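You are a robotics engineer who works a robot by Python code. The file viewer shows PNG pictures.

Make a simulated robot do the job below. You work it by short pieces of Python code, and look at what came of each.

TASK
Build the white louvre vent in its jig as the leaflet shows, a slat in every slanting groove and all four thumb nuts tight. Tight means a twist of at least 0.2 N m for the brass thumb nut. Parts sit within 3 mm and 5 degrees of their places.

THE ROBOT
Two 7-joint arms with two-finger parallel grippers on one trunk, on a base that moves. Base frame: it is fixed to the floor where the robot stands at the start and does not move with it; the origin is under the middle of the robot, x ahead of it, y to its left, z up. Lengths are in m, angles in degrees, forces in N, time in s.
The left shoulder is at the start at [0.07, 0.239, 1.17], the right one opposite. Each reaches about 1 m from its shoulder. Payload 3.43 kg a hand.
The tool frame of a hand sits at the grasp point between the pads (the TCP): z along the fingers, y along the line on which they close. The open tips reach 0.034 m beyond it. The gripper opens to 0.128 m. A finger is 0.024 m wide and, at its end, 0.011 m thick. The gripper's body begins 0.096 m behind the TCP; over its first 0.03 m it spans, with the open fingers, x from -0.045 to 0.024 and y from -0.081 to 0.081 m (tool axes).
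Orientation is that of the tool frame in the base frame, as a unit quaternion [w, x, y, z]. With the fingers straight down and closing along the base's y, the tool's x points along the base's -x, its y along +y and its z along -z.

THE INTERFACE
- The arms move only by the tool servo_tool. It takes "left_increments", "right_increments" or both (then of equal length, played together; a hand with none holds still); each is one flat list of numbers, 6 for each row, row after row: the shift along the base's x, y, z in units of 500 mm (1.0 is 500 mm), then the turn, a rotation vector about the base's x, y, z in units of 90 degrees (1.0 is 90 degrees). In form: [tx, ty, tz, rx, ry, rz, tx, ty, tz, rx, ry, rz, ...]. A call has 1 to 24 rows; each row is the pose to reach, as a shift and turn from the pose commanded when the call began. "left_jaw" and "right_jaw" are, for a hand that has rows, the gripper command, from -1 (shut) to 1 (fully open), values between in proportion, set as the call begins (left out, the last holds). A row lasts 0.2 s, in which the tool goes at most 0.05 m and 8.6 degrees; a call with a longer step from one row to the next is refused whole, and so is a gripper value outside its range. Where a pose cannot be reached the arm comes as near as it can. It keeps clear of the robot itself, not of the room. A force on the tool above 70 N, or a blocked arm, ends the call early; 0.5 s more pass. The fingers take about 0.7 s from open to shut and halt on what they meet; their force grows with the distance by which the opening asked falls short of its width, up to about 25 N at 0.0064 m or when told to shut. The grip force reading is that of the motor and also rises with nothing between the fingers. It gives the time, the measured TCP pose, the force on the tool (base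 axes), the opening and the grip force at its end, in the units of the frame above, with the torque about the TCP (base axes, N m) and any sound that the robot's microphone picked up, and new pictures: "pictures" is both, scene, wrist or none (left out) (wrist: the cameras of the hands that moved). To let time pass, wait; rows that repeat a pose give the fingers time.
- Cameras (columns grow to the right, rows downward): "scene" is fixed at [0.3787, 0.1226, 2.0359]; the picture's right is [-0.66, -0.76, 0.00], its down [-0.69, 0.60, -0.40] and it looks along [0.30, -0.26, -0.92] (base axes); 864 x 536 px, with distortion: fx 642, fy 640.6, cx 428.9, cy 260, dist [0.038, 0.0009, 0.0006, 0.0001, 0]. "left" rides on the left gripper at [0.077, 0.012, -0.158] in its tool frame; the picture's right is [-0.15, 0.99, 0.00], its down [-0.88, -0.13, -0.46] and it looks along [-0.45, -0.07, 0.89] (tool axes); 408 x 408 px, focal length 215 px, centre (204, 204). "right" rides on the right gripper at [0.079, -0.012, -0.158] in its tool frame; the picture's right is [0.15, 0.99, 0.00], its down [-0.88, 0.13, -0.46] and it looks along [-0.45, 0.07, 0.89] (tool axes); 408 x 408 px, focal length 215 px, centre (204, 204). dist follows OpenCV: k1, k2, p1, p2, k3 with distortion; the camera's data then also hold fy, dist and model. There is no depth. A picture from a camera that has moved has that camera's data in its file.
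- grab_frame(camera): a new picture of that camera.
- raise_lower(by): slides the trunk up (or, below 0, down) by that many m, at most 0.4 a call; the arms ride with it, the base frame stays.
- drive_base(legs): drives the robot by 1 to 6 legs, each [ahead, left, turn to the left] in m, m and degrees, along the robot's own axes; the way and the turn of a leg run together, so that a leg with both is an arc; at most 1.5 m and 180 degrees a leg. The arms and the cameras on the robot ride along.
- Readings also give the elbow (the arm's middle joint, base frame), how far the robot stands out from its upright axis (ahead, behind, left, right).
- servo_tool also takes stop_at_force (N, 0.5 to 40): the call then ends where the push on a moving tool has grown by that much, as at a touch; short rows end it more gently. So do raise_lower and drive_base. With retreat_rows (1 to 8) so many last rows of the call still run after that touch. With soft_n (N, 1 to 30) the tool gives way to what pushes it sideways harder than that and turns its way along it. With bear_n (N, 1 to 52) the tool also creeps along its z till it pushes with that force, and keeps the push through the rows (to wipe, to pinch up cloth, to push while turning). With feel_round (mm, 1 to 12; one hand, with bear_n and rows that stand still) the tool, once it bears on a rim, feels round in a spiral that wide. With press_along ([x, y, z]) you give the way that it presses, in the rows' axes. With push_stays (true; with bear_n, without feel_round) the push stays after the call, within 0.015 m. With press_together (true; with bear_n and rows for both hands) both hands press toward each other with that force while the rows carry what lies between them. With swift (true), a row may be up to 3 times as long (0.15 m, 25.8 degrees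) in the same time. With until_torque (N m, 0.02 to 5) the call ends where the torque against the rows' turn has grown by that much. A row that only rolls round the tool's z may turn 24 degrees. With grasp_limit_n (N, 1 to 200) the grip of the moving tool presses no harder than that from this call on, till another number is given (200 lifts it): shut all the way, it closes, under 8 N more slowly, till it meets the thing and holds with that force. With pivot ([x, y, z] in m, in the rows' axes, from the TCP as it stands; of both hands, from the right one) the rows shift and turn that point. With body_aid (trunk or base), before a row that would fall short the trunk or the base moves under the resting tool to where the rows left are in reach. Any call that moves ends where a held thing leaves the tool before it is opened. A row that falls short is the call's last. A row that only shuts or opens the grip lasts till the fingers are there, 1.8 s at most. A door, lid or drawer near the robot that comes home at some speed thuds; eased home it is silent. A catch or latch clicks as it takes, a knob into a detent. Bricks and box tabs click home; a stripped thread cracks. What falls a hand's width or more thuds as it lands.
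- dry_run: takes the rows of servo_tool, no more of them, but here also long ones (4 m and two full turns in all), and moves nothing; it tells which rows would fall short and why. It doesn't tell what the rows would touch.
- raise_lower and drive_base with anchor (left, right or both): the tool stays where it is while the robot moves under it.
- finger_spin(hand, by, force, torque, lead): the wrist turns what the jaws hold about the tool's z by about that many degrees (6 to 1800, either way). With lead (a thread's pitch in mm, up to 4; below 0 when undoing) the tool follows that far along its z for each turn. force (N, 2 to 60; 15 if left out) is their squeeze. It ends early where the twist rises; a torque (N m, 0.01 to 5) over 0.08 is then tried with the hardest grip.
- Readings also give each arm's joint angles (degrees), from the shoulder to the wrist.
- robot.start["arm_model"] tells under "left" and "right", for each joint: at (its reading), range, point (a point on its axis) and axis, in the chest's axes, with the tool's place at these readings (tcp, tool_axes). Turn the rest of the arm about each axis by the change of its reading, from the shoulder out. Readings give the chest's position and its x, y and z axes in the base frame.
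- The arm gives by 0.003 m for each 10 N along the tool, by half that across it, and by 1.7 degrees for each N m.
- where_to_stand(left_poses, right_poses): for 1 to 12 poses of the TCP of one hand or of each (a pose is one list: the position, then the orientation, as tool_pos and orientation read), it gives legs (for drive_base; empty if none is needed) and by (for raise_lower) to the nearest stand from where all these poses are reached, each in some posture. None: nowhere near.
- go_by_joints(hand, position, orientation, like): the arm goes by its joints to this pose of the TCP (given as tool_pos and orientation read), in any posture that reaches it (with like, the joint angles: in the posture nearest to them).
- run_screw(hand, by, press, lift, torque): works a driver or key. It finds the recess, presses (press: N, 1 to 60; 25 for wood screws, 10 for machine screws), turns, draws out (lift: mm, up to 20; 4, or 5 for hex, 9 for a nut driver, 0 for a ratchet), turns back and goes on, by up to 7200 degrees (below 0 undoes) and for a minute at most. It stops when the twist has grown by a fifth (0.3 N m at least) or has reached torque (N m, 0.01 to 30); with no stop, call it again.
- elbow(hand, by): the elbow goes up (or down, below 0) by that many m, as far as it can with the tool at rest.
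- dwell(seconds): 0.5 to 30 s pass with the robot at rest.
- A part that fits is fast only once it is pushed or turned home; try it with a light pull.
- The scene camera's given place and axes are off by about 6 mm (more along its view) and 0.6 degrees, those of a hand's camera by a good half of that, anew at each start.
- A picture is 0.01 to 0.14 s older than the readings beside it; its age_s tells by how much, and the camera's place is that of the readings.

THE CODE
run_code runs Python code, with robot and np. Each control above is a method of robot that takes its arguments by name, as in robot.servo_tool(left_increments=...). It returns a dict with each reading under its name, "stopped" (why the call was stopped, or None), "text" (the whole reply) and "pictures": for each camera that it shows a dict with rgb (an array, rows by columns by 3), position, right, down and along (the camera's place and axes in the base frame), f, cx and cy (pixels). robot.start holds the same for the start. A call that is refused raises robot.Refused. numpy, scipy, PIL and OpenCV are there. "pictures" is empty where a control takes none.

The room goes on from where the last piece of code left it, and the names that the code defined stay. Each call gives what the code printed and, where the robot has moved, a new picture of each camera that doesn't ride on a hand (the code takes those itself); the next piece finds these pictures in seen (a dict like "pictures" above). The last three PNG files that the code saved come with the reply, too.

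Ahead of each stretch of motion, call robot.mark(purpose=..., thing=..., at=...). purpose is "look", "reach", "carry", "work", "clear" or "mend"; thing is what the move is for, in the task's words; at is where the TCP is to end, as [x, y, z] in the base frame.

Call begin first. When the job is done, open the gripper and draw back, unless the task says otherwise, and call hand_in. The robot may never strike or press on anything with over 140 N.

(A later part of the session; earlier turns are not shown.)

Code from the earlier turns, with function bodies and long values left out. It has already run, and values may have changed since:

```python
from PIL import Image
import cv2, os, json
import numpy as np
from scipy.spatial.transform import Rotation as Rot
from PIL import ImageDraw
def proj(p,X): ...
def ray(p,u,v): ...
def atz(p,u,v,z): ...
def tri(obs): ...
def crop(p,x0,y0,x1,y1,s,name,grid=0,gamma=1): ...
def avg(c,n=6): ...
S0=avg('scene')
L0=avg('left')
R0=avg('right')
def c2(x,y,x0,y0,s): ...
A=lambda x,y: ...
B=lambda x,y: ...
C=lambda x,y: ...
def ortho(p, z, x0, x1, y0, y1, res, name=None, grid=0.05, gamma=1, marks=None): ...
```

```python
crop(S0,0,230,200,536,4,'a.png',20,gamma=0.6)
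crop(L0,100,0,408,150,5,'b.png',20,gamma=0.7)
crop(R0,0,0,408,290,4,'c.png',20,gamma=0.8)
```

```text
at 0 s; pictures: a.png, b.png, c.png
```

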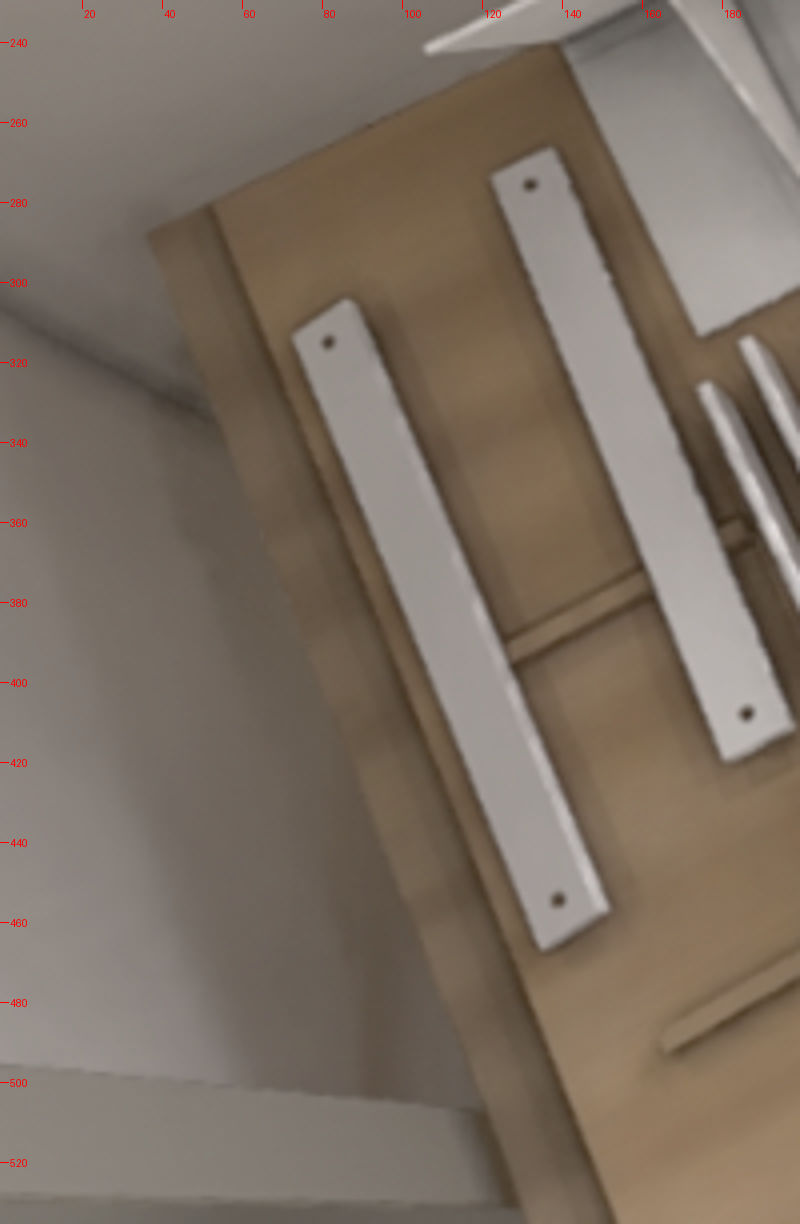

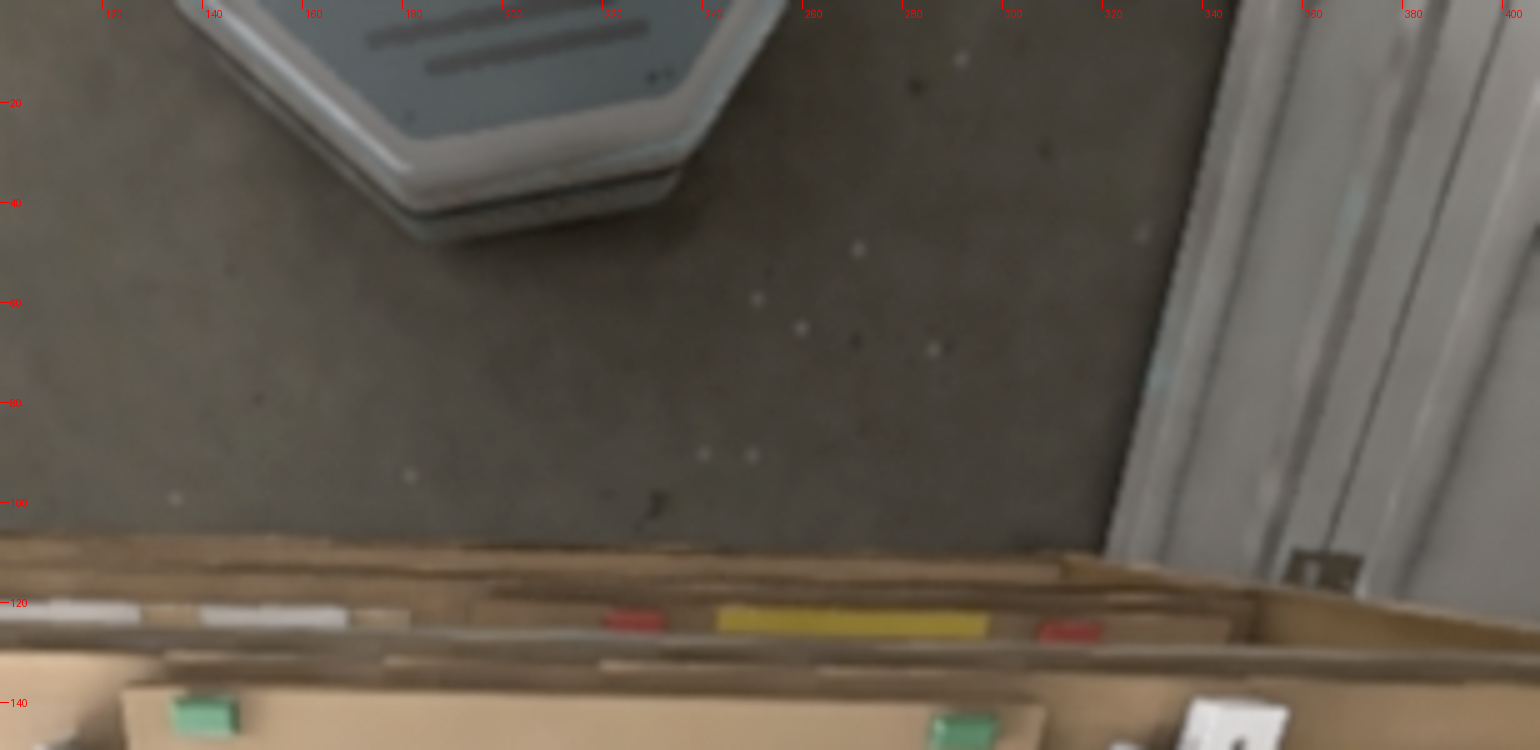

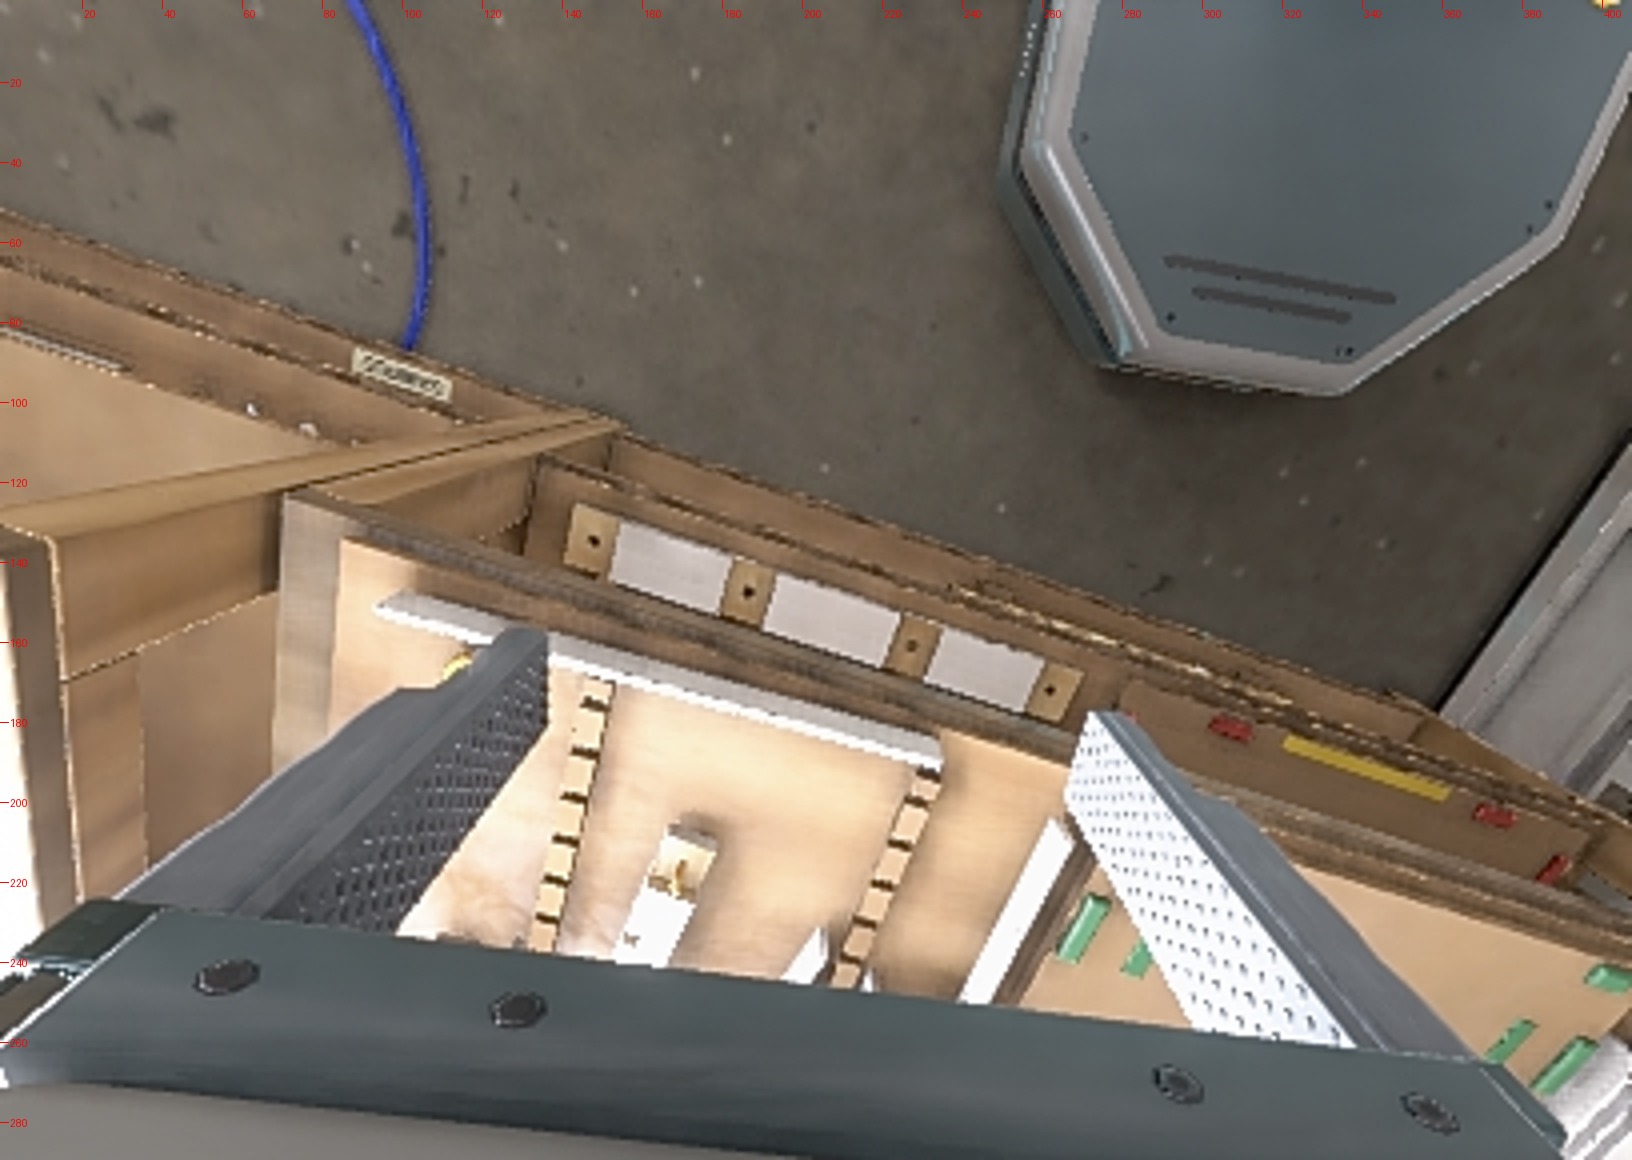

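```python
print('left wall floor',atz(L0,346,0,0),atz(L0,321,110,0),atz(R0,358,176,0),atz(R0,407,108,0))
print('base tip',tri([(L0,183,42),(R0,281,90)]),tri([(L0,235,33),(R0,335,97)]))
print('table corners',atz(S0,37,288,0.81),atz(S0,548,38,0.81),atz(R0,69,123,0.81))
print('front edge', atz(L0,100,125,0.81),atz(L0,400,130,0.81))
print('corner line',[atz(S0,u,v,z) for (u,v) in [(0,306),(52,335)] for z in (0.8,0.5,0.2)])
print('yellow',tri([(L0,243,123),(R0,320,185)]),tri([(L0,296,125),(R0,361,197)]))
print('leg',tri([(R0,154,106),(S0,613,342)]))
print('shelf lower', atz(L0,200,108,0.1),atz(R0,240,137,0.1),atz(L0,200,108,0.2),atz(R0,240,137,0.2))
```

```text
left wall floor [0.19806737 0.64451793 0.        ] [0.65653821 0.5764883  0.        ] [0.63776565 0.56846798 0.        ] [0.23019407 0.65002627 0.        ]
base tip (array([ 0.26634837, -0.1137088 ,  0.17039749]), [array([ 0.2, -2.3]), array([-1.1,  1.8])]) (array([0.27124376, 0.10157865, 0.23999493]), [array([ 1. , -5.8]), array([-3.1,  4. ])])
table corners [1.24955253 0.41203732 0.81      ] [ 1.03372918 -0.82900477  0.81      ] [ 0.42236029 -0.72734215  0.81      ]
front edge [ 0.51005339 -0.28906162  0.81      ] [0.61622214 0.35948957 0.81      ]
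corner line [array([1.26876928, 0.48692714, 0.8       ]), array([1.48482299, 0.57536321, 0.5       ]), array([1.70087671, 0.66379928, 0.2       ]), array([1.14697643, 0.43954876, 0.8       ]), array([1.33346638, 0.51648429, 0.5       ]), array([1.51995633, 0.59341983, 0.2       ])]
yellow (array([0.59773921, 0.07709384, 0.43862327]), [array([ 0.3, -1.2]), array([-0.7,  0.8])]) (array([0.63146265, 0.28020448, 0.43145931]), [array([ 0.8, -2.4]), array([-1.4,  1.6])])
leg (array([ 0.42726713, -0.72052447, -0.01294568]), [array([-0.1,  0.3]), array([0.3, 0.5])])
shelf lower [ 0.54328942 -0.0858092   0.1       ] [ 0.50054786 -0.23692748  0.1       ] [ 0.53837159 -0.08338641  0.2       ] [ 0.48601845 -0.2555308   0.2       ]
at 0 s; pictures: none, as the robot has not moved
```

```python
TH=np.radians(-9.7)
U=np.array([np.cos(TH),np.sin(TH),0]);V=np.array([-np.sin(TH),np.cos(TH),0]);Z=np.array([0,0,1.])
RT=np.stack([U,V,Z],1)
def W(u,v=None,z=None):
    if v is None: return np.array(u,float)@RT.T
    return RT@np.array([u,v,z],float)
def T(X): return np.array(X,float)@RT
for z in (0.95,1.0,1.05,1.1):
    print(z,T(atz(R0,12,134,z)),T(atz(R0,22,230,z)),T(atz(S0,580,5,z)),T(atz(S0,735,172,z)))
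crop(S0,540,0,864,260,4,'a.png',20,gamma=1.2)
def Rtool(yaw=0,tilt=0,roll=0):
    # yaw about z from the table-aligned fingers-down pose; tilt>0: fingers point forward (+u); roll>0: fingers point left (+v)
    R0_=np.diag([-1.,1,-1])
    return RT@Rot.from_euler('x',roll,degrees=True).as_matrix()@Rot.from_euler('y',-tilt,degrees=True).as_matrix()@Rot.from_euler('z',yaw,degrees=True).as_matrix()@R0_
def quat(R):
    q=Rot.from_matrix(R).as_quat();return [q[3],q[0],q[1],q[2]]
def mat(q): return Rot.from_quat([q[1],q[2],q[3],q[0]]).as_matrix()
CAM={'left':np.array([0.077,0.012,-0.158]),'right':np.array([0.079,-0.012,-0.158])}
for tilt in (0,10,20):
    R=Rtool(180,tilt);p=W(1.11,0.2,1.27)-R@CAM['left']
    print(tilt,T(p),robot.where_to_stand(left_poses=[list(p)+quat(R)])['text'])
```

```text
0.95 [ 0.54111228 -0.65292401  0.95      ] [ 0.72084025 -0.64760198  0.95      ] [ 1.1054551 -0.66177    0.95     ] [ 0.60492479 -0.66291628  0.95      ]
1.0 [ 0.52021643 -0.61467827  1.        ] [ 0.67321508 -0.61014774  1.        ] [ 1.07079141 -0.62279661  1.        ] [ 0.5933079 -0.6238901  1.       ]
1.05 [ 0.49932059 -0.57643254  1.05      ] [ 0.62558991 -0.5726935   1.05      ] [ 1.03612772 -0.58382321  1.05      ] [ 0.581691   -0.58486393  1.05      ]
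1.1 [ 0.47842474 -0.5381868   1.1       ] [ 0.57796475 -0.53523927  1.1       ] [ 1.00146403 -0.54484982  1.1       ] [ 0.57007411 -0.54583776  1.1       ]
0 [1.033 0.212 1.112] legs: [[0.225, 0.0, 0.0], [0.0, 0.0, -60.0]]
by: 0.0
10 [1.06160622 0.212      1.10102947] legs: [[0.225, 0.0, 0.0], [0.0, 0.0, -60.0]]
by: 0.0
20 [1.09168285 0.212      1.09519301] legs: [[0.225, 0.0, 0.0], [0.0, 0.0, -60.0]]
by: 0.0
at 0 s; pictures: scene, a.png
```

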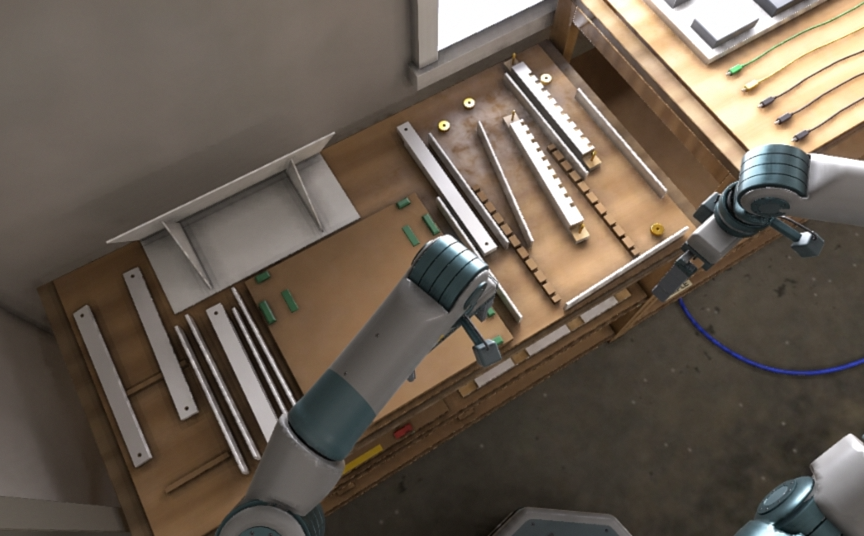

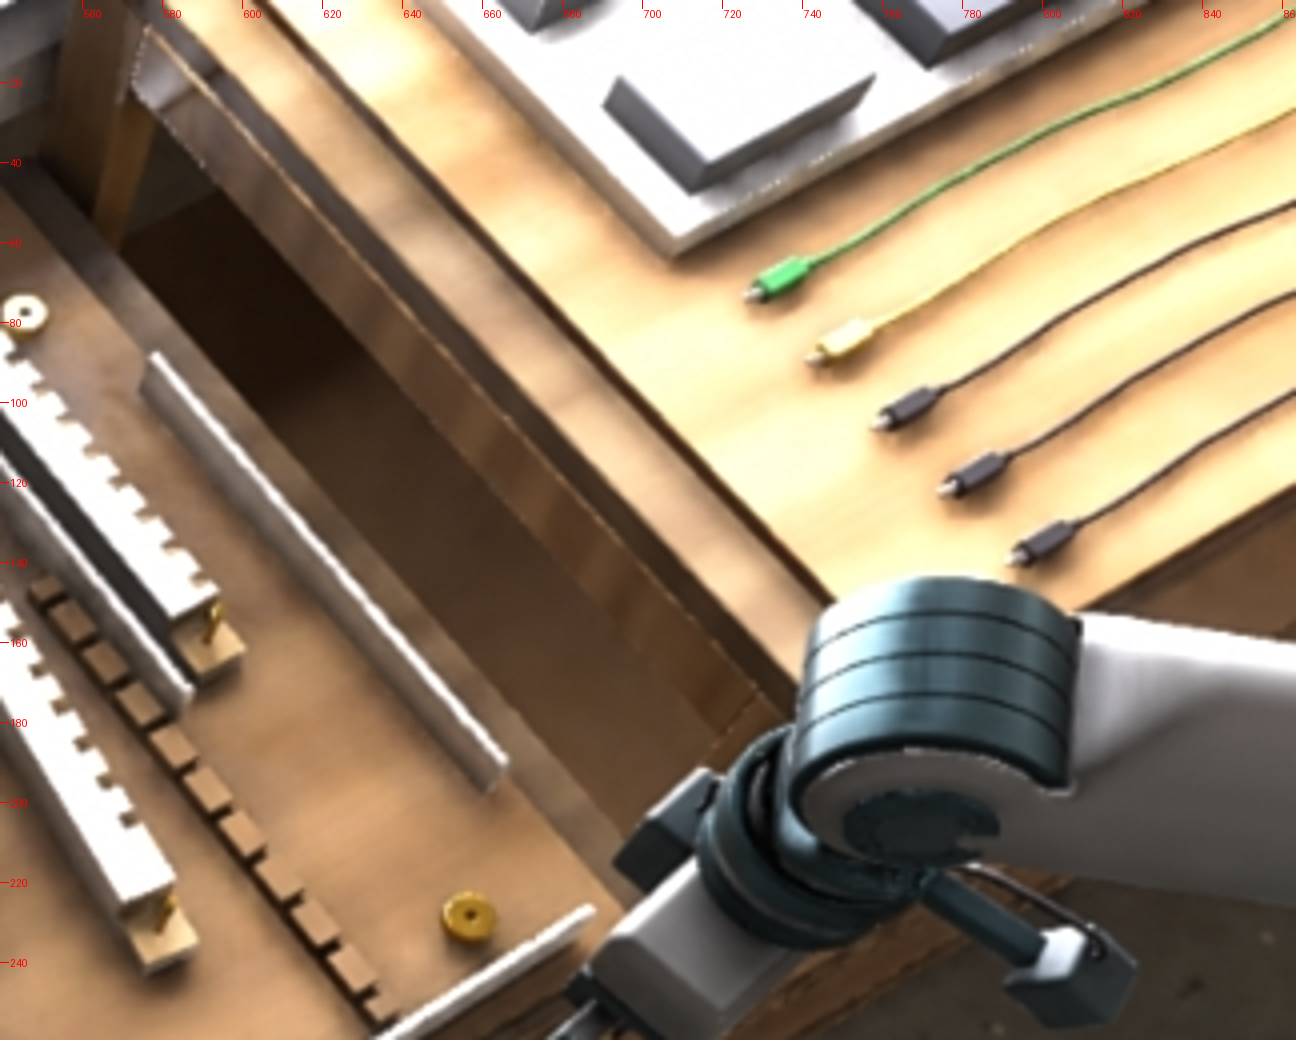

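```python
ST=dict(robot.start)
LOG=[]
def upd(r):
    for k,v in r.items():
        if k not in('pictures',): ST[k]=v
    return r
def pos(h): return np.array(ST[h+'_tool_pos'],float)
def ori(h): return mat(ST[h+'_orientation'])
def ytr(R):
    # inverse of Rtool
    M=RT.T@R@np.diag([-1.,1,-1])
    a=Rot.from_matrix(M).as_euler('XYZ',degrees=True);return np.round([a[2],-a[1],a[0]],2)
def show(h=None):
    for k in ([h] if h else ['left','right']):
        print(k,'uvz',np.round(T(pos(k)),4),'yaw,tilt,roll',ytr(ori(k)),'F',np.round(T(ST[k+'_contact_force']),1),'M',np.round(T(ST[k+'_moment']),2),'gap',ST[k+'_finger_gap'],'g',ST[k+'_grasp_force'],'\n   q',ST[k+'_joint angles'],'elbow',np.round(T(ST[k+'_elbow']),3))
    print('t',ST['clock'],'stopped',ST['stopped'],'chest',np.round(T(ST['chest position']),3))
AM=robot.start['arm_model']
def fk(h,q,chest=None,axes=None):
    m=AM[h];R=np.eye(3);t=np.zeros(3);pts=[]
    for i in range(7):
        a=np.array(m['axis'][i]);a=a/np.linalg.norm(a);p=np.array(m['point'][i])
        pts.append(R@p+t)
        Ri=Rot.from_rotvec(a*np.radians(q[i]-m['at'][i])).as_matrix()
        t=t+R@(p-Ri@p);R=R@Ri
    tcp=R@np.array(m['tcp'])+t;Rt=R@np.array(m['tool_axes']).T
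    c=np.array(ST['chest position']) if chest is None else chest
    Ax=np.array(ST['chest axes']).T if axes is None else axes
    return c+Ax@tcp,Ax@Rt,np.array([c+Ax@p for p in pts])
print(fk('left',ST['left_joint angles'])[0],pos('left'))
print(tri([(L0,184.5,47),(R0,274,91)]))
robot.mark(purpose='reach',thing='stand at the bench with the jig and the leaflet',at=list(W(0.78,-0.108,1.147)))
r=upd(robot.drive_base(legs=[[0.2157,-0.0585,-9.7]]))
print(r['text']);show()
```

```text
[ 0.55822135 -0.06666206  1.14951043] [ 0.5611 -0.0679  1.1473]
(array([ 0.26871073, -0.1157987 ,  0.07139265]), [array([ 0.2, -1.9]), array([-0.9,  1.4])])
clock: 2.6
left_tool_pos: [0.7533, -0.2347, 1.1492]
left_orientation: [-0.001, 0.084, 0.996, 0.001]
left_contact_force: [0.4, -0.1, 0.7]
left_moment: [-0.05, 0.01, 0.02]
left_finger_gap: 0.1281
left_grasp_force: 0.0
left_joint angles: [104.7, 5.6, -76.5, 84.5, -76.4, 105.9, -97.5]
left_elbow: [0.7286, 0.0891, 1.2868]
right_tool_pos: [0.5374, -0.5822, 1.1287]
right_orientation: [-0.001, 0.082, 0.997, 0.001]
right_contact_force: [-0.4, -0.5, -0.5]
right_moment: [0.05, 0.0, 0.01]
right_finger_gap: 0.1278
right_grasp_force: 0.0
right_joint angles: [-0.4, 121.5, 11.0, 121.9, 122.0, -81.6, 32.7]
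right_elbow: [0.2167, -0.6869, 1.3988]
trunk travel left (down, up): [-0.65, 0.29]
robot x, y, heading: [0.2129, -0.0745, -9.6]
stands out: [0.606, 0.299, 0.319, 0.692]
chest position: [0.2138, -0.0785, 1.1698]
chest axes: [[0.9862, -0.1656, -0.0029], [0.1656, 0.9862, 0.0017], [0.0026, -0.0021, 1.0]]
left uvz [ 0.7821 -0.1044  1.1492] yaw,tilt,roll [ 0.06 -0.12  0.1 ] F [ 0.4 -0.   0.7] M [-0.05  0.    0.02] gap 0.1281 g 0.0 
   q [104.7, 5.6, -76.5, 84.5, -76.4, 105.9, -97.5] elbow [0.703 0.211 1.287]
right uvz [ 0.6278 -0.4833  1.1287] yaw,tilt,roll [ 0.3  -0.12  0.1 ] F [-0.3 -0.6 -0.5] M [0.05 0.01 0.01] gap 0.1278 g 0.0 
   q [-0.4, 121.5, 11.0, 121.9, 122.0, -81.6, 32.7] elbow [ 0.329 -0.641  1.399]
t 2.6 stopped None chest [ 0.224 -0.041  1.17 ]
at 3 s; pictures: scene
```

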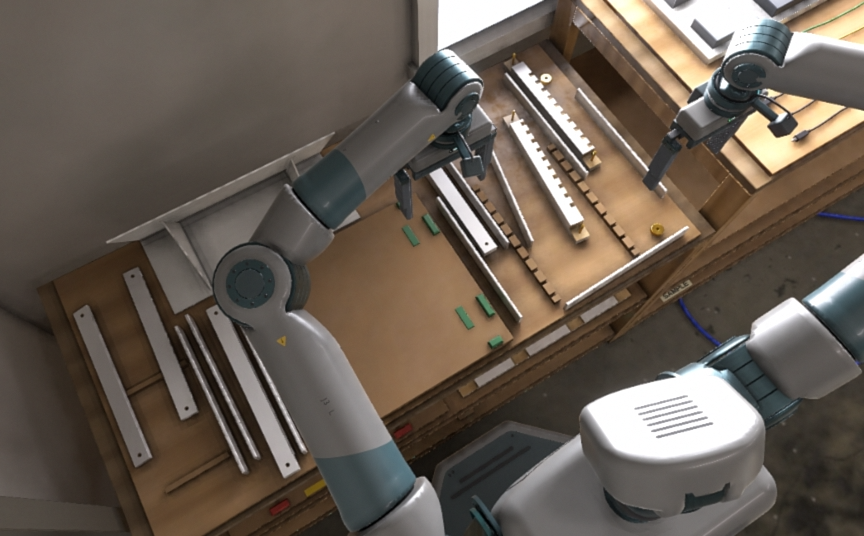

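```python
from scipy.spatial.transform import Slerp
S1=avg('scene');L1=avg('left');R1=avg('right')
crop(L1,0,0,408,300,3.5,'b.png',20)
crop(R1,0,0,408,300,3.5,'c.png',20,gamma=1.3)
def path(h,wps,step=0.04,astep=7.5,p0=None,R0=None,ease=True,smooth=0):
    # wps: list of (uvz, R or None) -> list of (p,R) rows in the base frame
    p=pos(h) if p0 is None else p0;R=ori(h) if R0 is None else R0
    Ps=[p];Rs=[R];s=[0]
    for w,Rw in wps:
        pw=W(w);Rw=Rs[-1] if Rw is None else Rw
        ang=np.degrees(Rot.from_matrix(Rw@Rs[-1].T).magnitude())
        s.append(s[-1]+max(np.linalg.norm(pw-Ps[-1])/step,ang/astep,1e-4));Ps.append(pw);Rs.append(Rw)
    n=max(1,int(np.ceil(s[-1]-1e-6)))
    ts=np.arange(1,n+1)/n*s[-1];ts[-1]=s[-1]
    Ps=np.array(Ps);sl=Slerp(s,Rot.from_matrix(np.array(Rs)))
    return [(np.array([np.interp(t,s,Ps[:,k]) for k in range(3)]),sl(t).as_matrix()) for t in ts]
def incs(rows,p0,R0):
    out=[]
    for p,R in rows:
        out+=list((p-p0)/0.5)+list(np.degrees(Rot.from_matrix(R@R0.T).as_rotvec())/90)
    return [float(x) for x in out]
def dry(h,wps,step=0.08,astep=20):
    rows=path(h,wps,step,astep)
    r=robot.dry_run(**{h+'_increments':incs(rows,pos(h),ori(h))});return r
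for sg in (1,-1):
    r=dry('left',[((0.92,0.05,1.19),Rtool(sg*90,5)),((1.04,0.2,1.17),Rtool(sg*178,10))])
    print(sg,r['text'],r.keys())
```

```text
1 every row is in reach dict_keys(['stopped', 'text', 'every row is in reach', 'pictures'])
-1 left hand would fall short: row 3, 4, 5, 6, 7, 8, 9 (row 3: joint 6, 7 at its end (1 is at the shoulder); short by 0.004 m and 2.0 degrees; another posture of the arm reaches the last pose; with body_aid the robot looks for a place from which the rows are in reach) dict_keys(['stopped', 'text', 'left hand would fall short', 'pictures'])
at 3 s; pictures: scene, b.png, c.png
```

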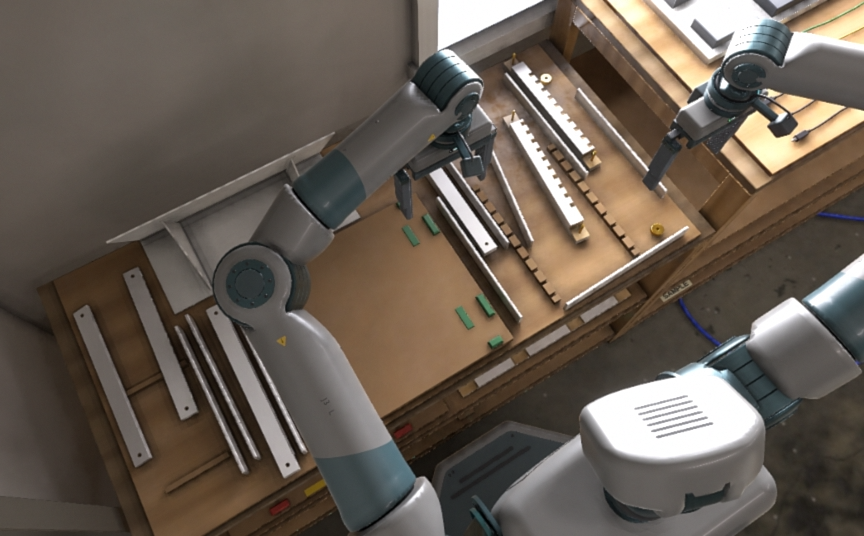

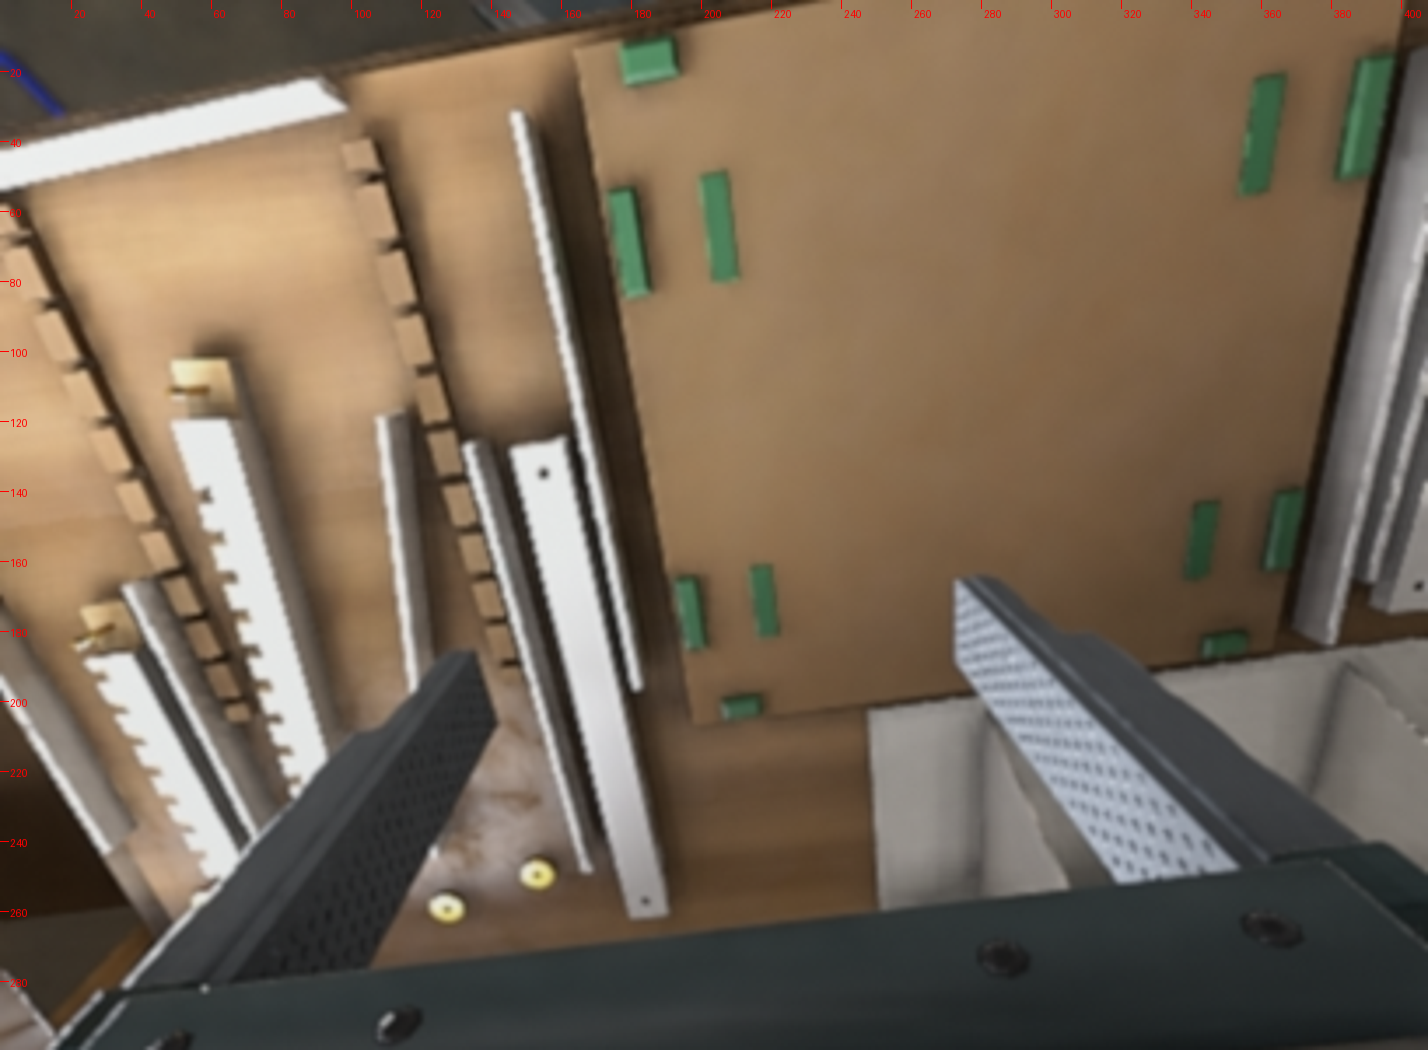

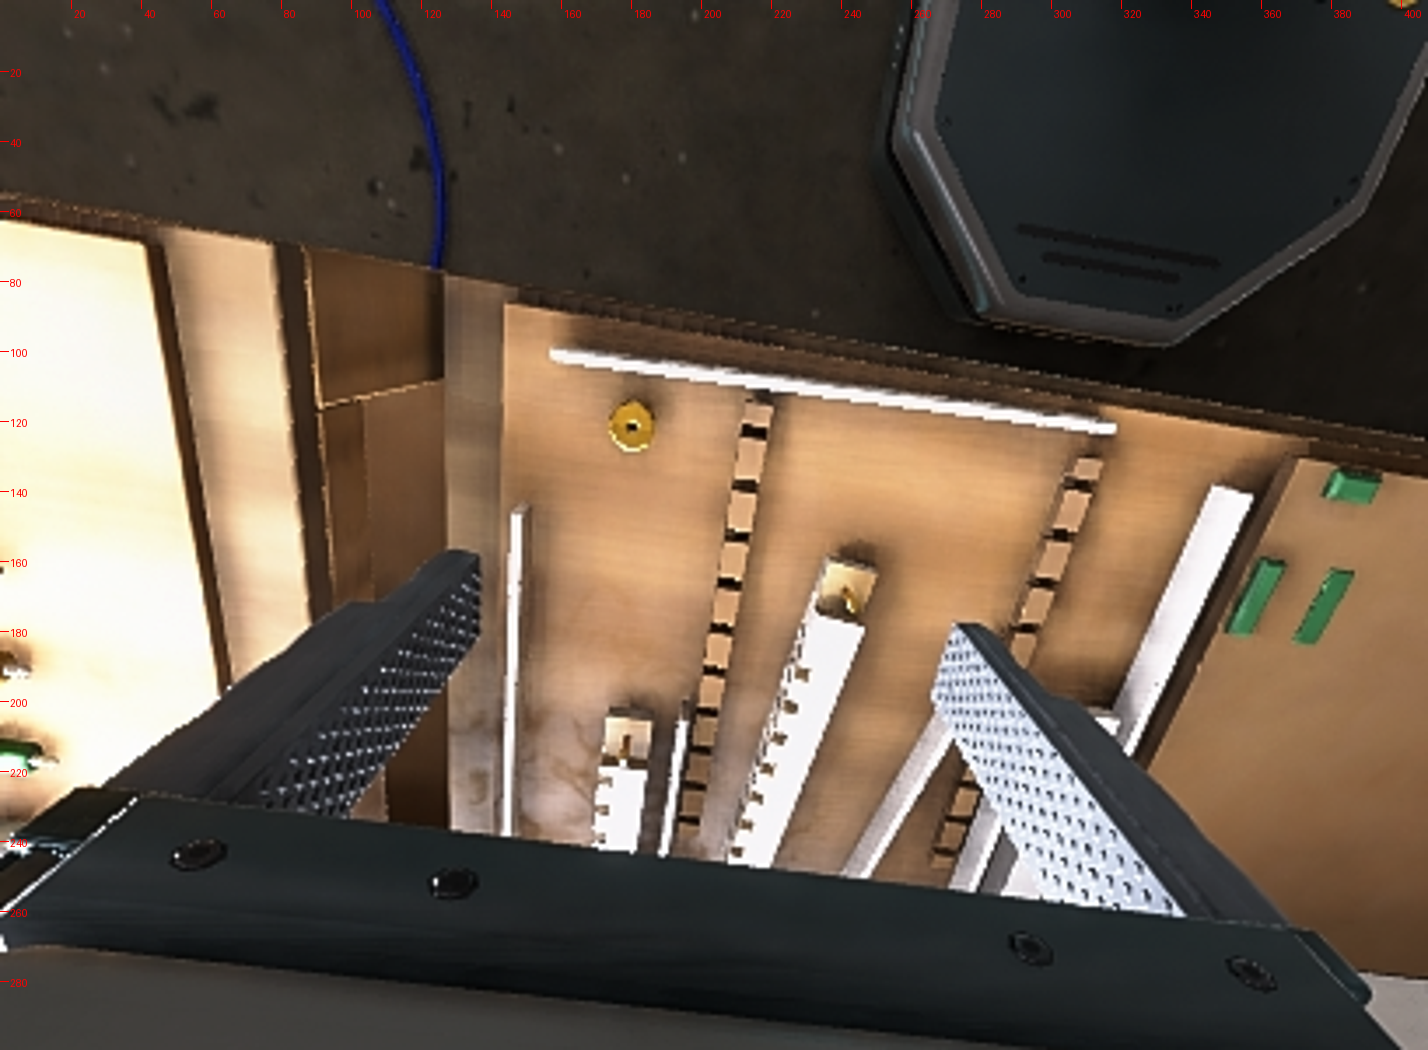

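```python
def jaw(g): return float(np.clip(g/0.064-1,-1,1))
def run(h,rows,gap=None,p0=None,R0=None,quiet=False,**kw):
    # plays rows (absolute poses, base frame); first chunk is relative to p0,R0 (default: measured pose)
    p0=pos(h) if p0 is None else p0;R0=ori(h) if R0 is None else R0
    n=len(rows);k=int(np.ceil(n/24));sz=int(np.ceil(n/k));r=None
    for i in range(0,n,sz):
        ch=rows[i:i+sz];a={h+'_increments':incs(ch,p0,R0)}
        if gap is not None and i==0: a[h+'_jaw']=jaw(gap)
        a.update(kw)
        r=upd(robot.servo_tool(**a));LOG.append((h,r['text']))
        extra=[l for l in r['text'].split('\n') if not any(l.startswith(x) for x in('clock','left_','right_','trunk travel','robot x','stands out','chest'))]
        if extra and not quiet: print('  >>',extra)
        if r['stopped']: break
        p0,R0=ch[-1]
    return r
def go(h,wps,gap=None,step=0.04,astep=7.5,hold=0,**kw):
    rows=path(h,wps,step,astep)
    rows+= [rows[-1]]*hold
    return run(h,rows,gap,**kw)
robot.mark(purpose='look',thing='the leaflet',at=list(W(1.04,0.2,1.16)))
go('left',[((0.94,0.08,1.19),Rtool(110,5))]);show('left')
L2=avg('left');crop(L2,0,0,408,300,3.5,'b.png',20,gamma=0.8)
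```

```text
>> ["left joints allow a turn about the tool's z of: [150.0, -210.0]"]
left uvz [0.9394 0.08   1.1902] yaw,tilt,roll [1.0993e+02 4.9300e+00 5.0000e-02] F [-0.2 -0.1  0.1] M [ 0.06 -0.03  0.02] gap 0.1281 g 0.0 
   q [114.6, 17.6, -94.8, 63.9, -73.7, 99.2, -23.4] elbow [0.672 0.301 1.344]
t 6.8 stopped None chest [ 0.225 -0.042  1.171]
at 7 s; pictures: scene, b.png
```

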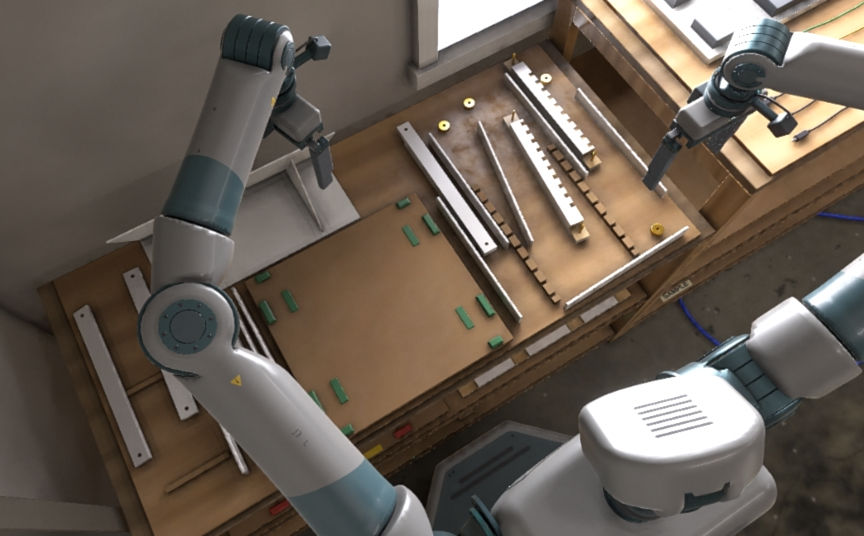

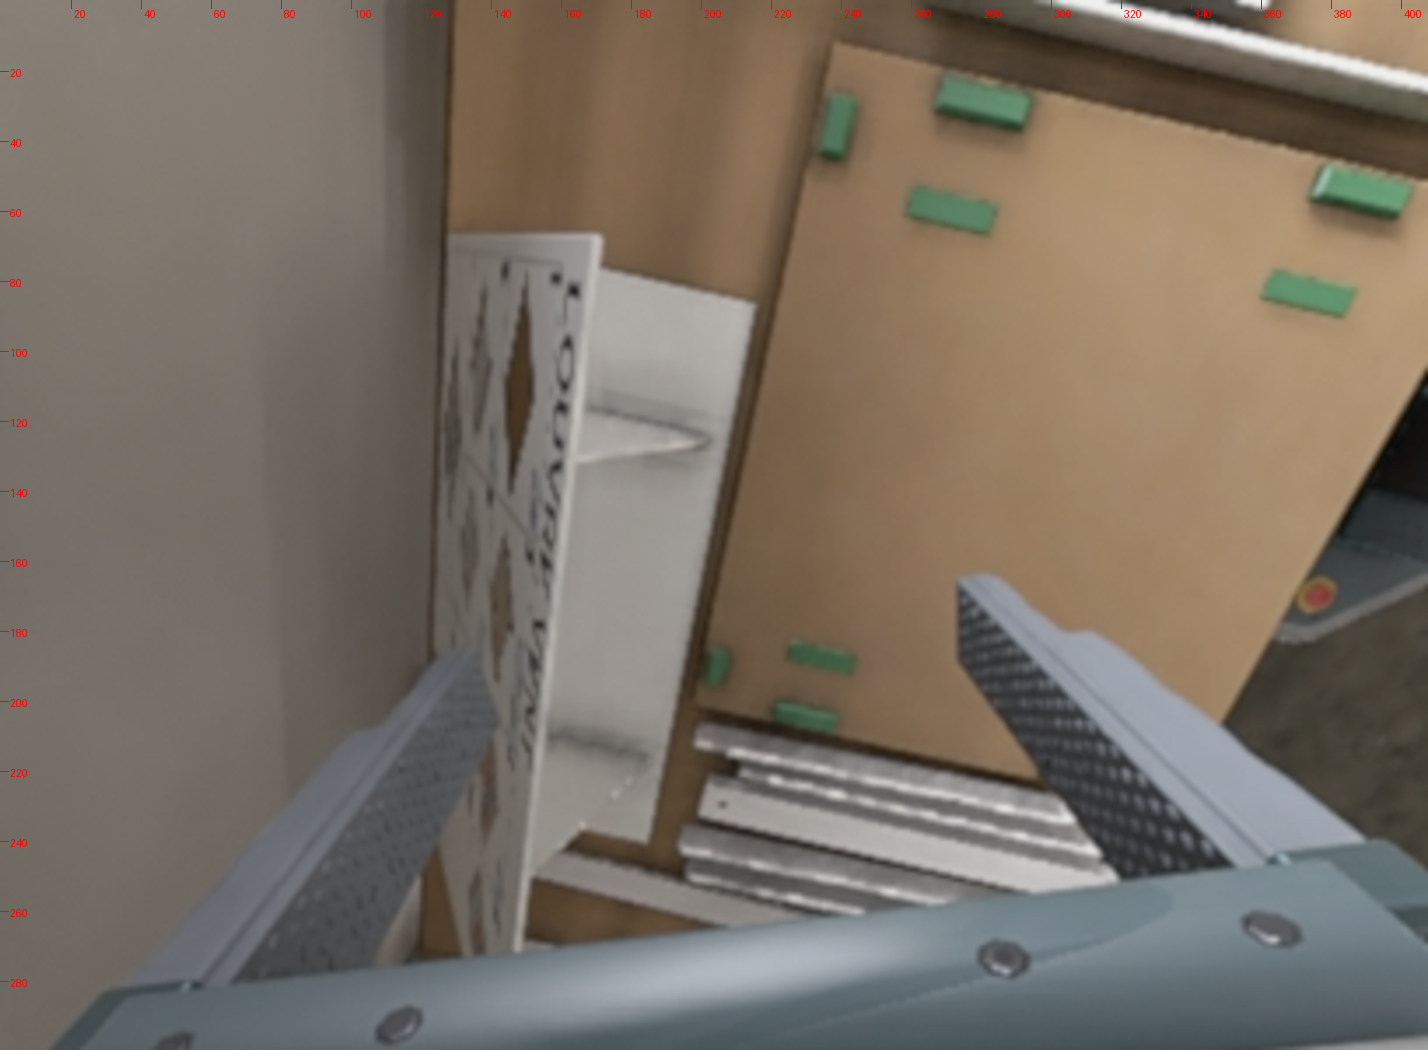

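```python
X,e=tri([(L2,170,67),(S0,334,132.3)]);print(T(X),e)
X,e=tri([(L2,127.3,67),(S0,319,152.5)]);print(T(X),e)
X,e=tri([(L2,215,86),(S0,360,216.3),(L1,247.5,202.5)]);print(T(X),e)
X,e=tri([(L2,185,240),(S0,174,313)]);print(T(X),e)
print(T(L2['position']))
for z in (1.07,1.08): print(T(atz(S0,106,242,z)),T(atz(L2,148,270,z)))
def cam_pose(h,cam_uvz,R): return T(W(cam_uvz)-R@CAM[h])
for tl in (0,5,10):
  for yw in (172,180,188):
    R=Rtool(yw,tl);p=cam_pose('left',(1.11,0.2,1.30),R)
    print(tl,yw,p,dry('left',[(p,R)])['text'])
```

```text
[ 1.00772344 -0.0159228   1.07369494] [array([-0.3,  0.8]), array([ 0.4, -0.1])]
[ 1.16981804 -0.01752513  0.79222009] [array([ 0.4, -0.6]), array([-0.7, -0. ])]
[ 0.96763943 -0.01736637  0.81081712] [array([-0.2,  0.1]), array([0.5, 0.2]), array([0.2, 0.1])]
[0.96608919 0.40293397 0.81615501] [array([-0.4,  0.3]), array([0.7, 0.3])]
[9.41878168e-01 1.11237114e-03 1.34900000e+00]
[1.01220974 0.40514645 1.07      ] [1.00736438 0.29125338 1.07      ]
[1.00538108 0.40286368 1.08      ] [1.00501721 0.28085406 1.08      ]
0 172 [1.03541944 0.22259955 1.142     ] left hand would fall short: row 4 (row 4: the arm is stretched; short by 0.007 m and 2.0 degrees; the last pose is in reach with the trunk moved by 0.05 m; with body_aid the robot looks for a place from which the rows are in reach)
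0 180 [1.033 0.212 1.142] every row is in reach
0 188 [1.03207928 0.20116689 1.142     ] every row is in reach
5 172 [1.04947384 0.22259955 1.13610111] every row is in reach
5 180 [1.04706362 0.212      1.13589025] every row is in reach
5 188 [1.0461464  0.20116689 1.13581   ] every row is in reach
10 172 [1.06398889 0.22259955 1.1314496 ] every row is in reach
10 180 [1.06160622 0.212      1.13102947] every row is in reach
10 188 [1.06069948 0.20116689 1.13086958] every row is in reach
at 7 s; pictures: scene
```

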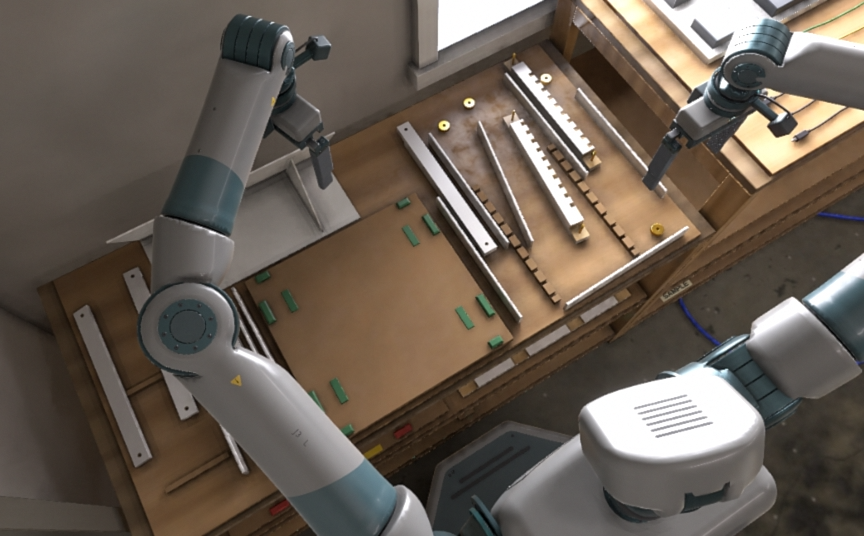

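```python
R=Rtool(180,9);p=cam_pose('left',(1.115,0.195,1.255),R);print(p)
wps=[((1.045,0.19,1.15),Rtool(178,8)),(p,R)]
print(dry('left',wps,0.03,7)['text'])
robot.mark(purpose='look',thing='the leaflet',at=list(W(p)))
go('left',wps,step=0.03,stop_at_force=None) if False else go('left',wps,step=0.03)
show('left')
L3=avg('left',10);crop(L3,0,0,408,300,3.5,'b.png',20,gamma=0.8)
BL=np.array([1.157,-0.017,0.815]);TL=np.array([1.008,-0.016,1.074])
def sheet(p,name=None,res=0.0003,s0=-0.01,s1=0.31,v0=-0.03,v1=0.42):
    d=(BL-TL);d[1]=0;d/=np.linalg.norm(d)
    ss=np.arange(s0,s1,res);vs=np.arange(v0,v1,res)
    S_,V_=np.meshgrid(ss,vs,indexing='ij')
    X=np.stack([TL[0]+d[0]*S_,V_,TL[2]+d[2]*S_],-1).reshape(-1,3)
    uv=proj(p,W(X)).astype(np.float32)
    im=cv2.remap(p['rgb'],uv[:,0].reshape(S_.shape),uv[:,1].reshape(S_.shape),cv2.INTER_CUBIC)
    if name: Image.fromarray(im).save(name)
    return im
sheet(L3,'c.png')
```

```text
[1.06366464 0.207      1.08689979]
every row is in reach
  >> ["left joints allow a turn about the tool's z of: [190.0, -150.0]"]
left uvz [1.0618 0.2079 1.0858] yaw,tilt,roll [1.7981e+02 8.9700e+00 1.7000e-01] F [ 0.4 -0.2 -0.2] M [ 0.01  0.03 -0.02] gap 0.1281 g 0.0 
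   q [105.5, 16.5, -103.4, 37.3, -77.2, 87.9, 19.7] elbow [0.695 0.294 1.273]
t 9.9 stopped None chest [ 0.225 -0.04   1.169]
at 10 s; pictures: scene, b.png, c.png
```

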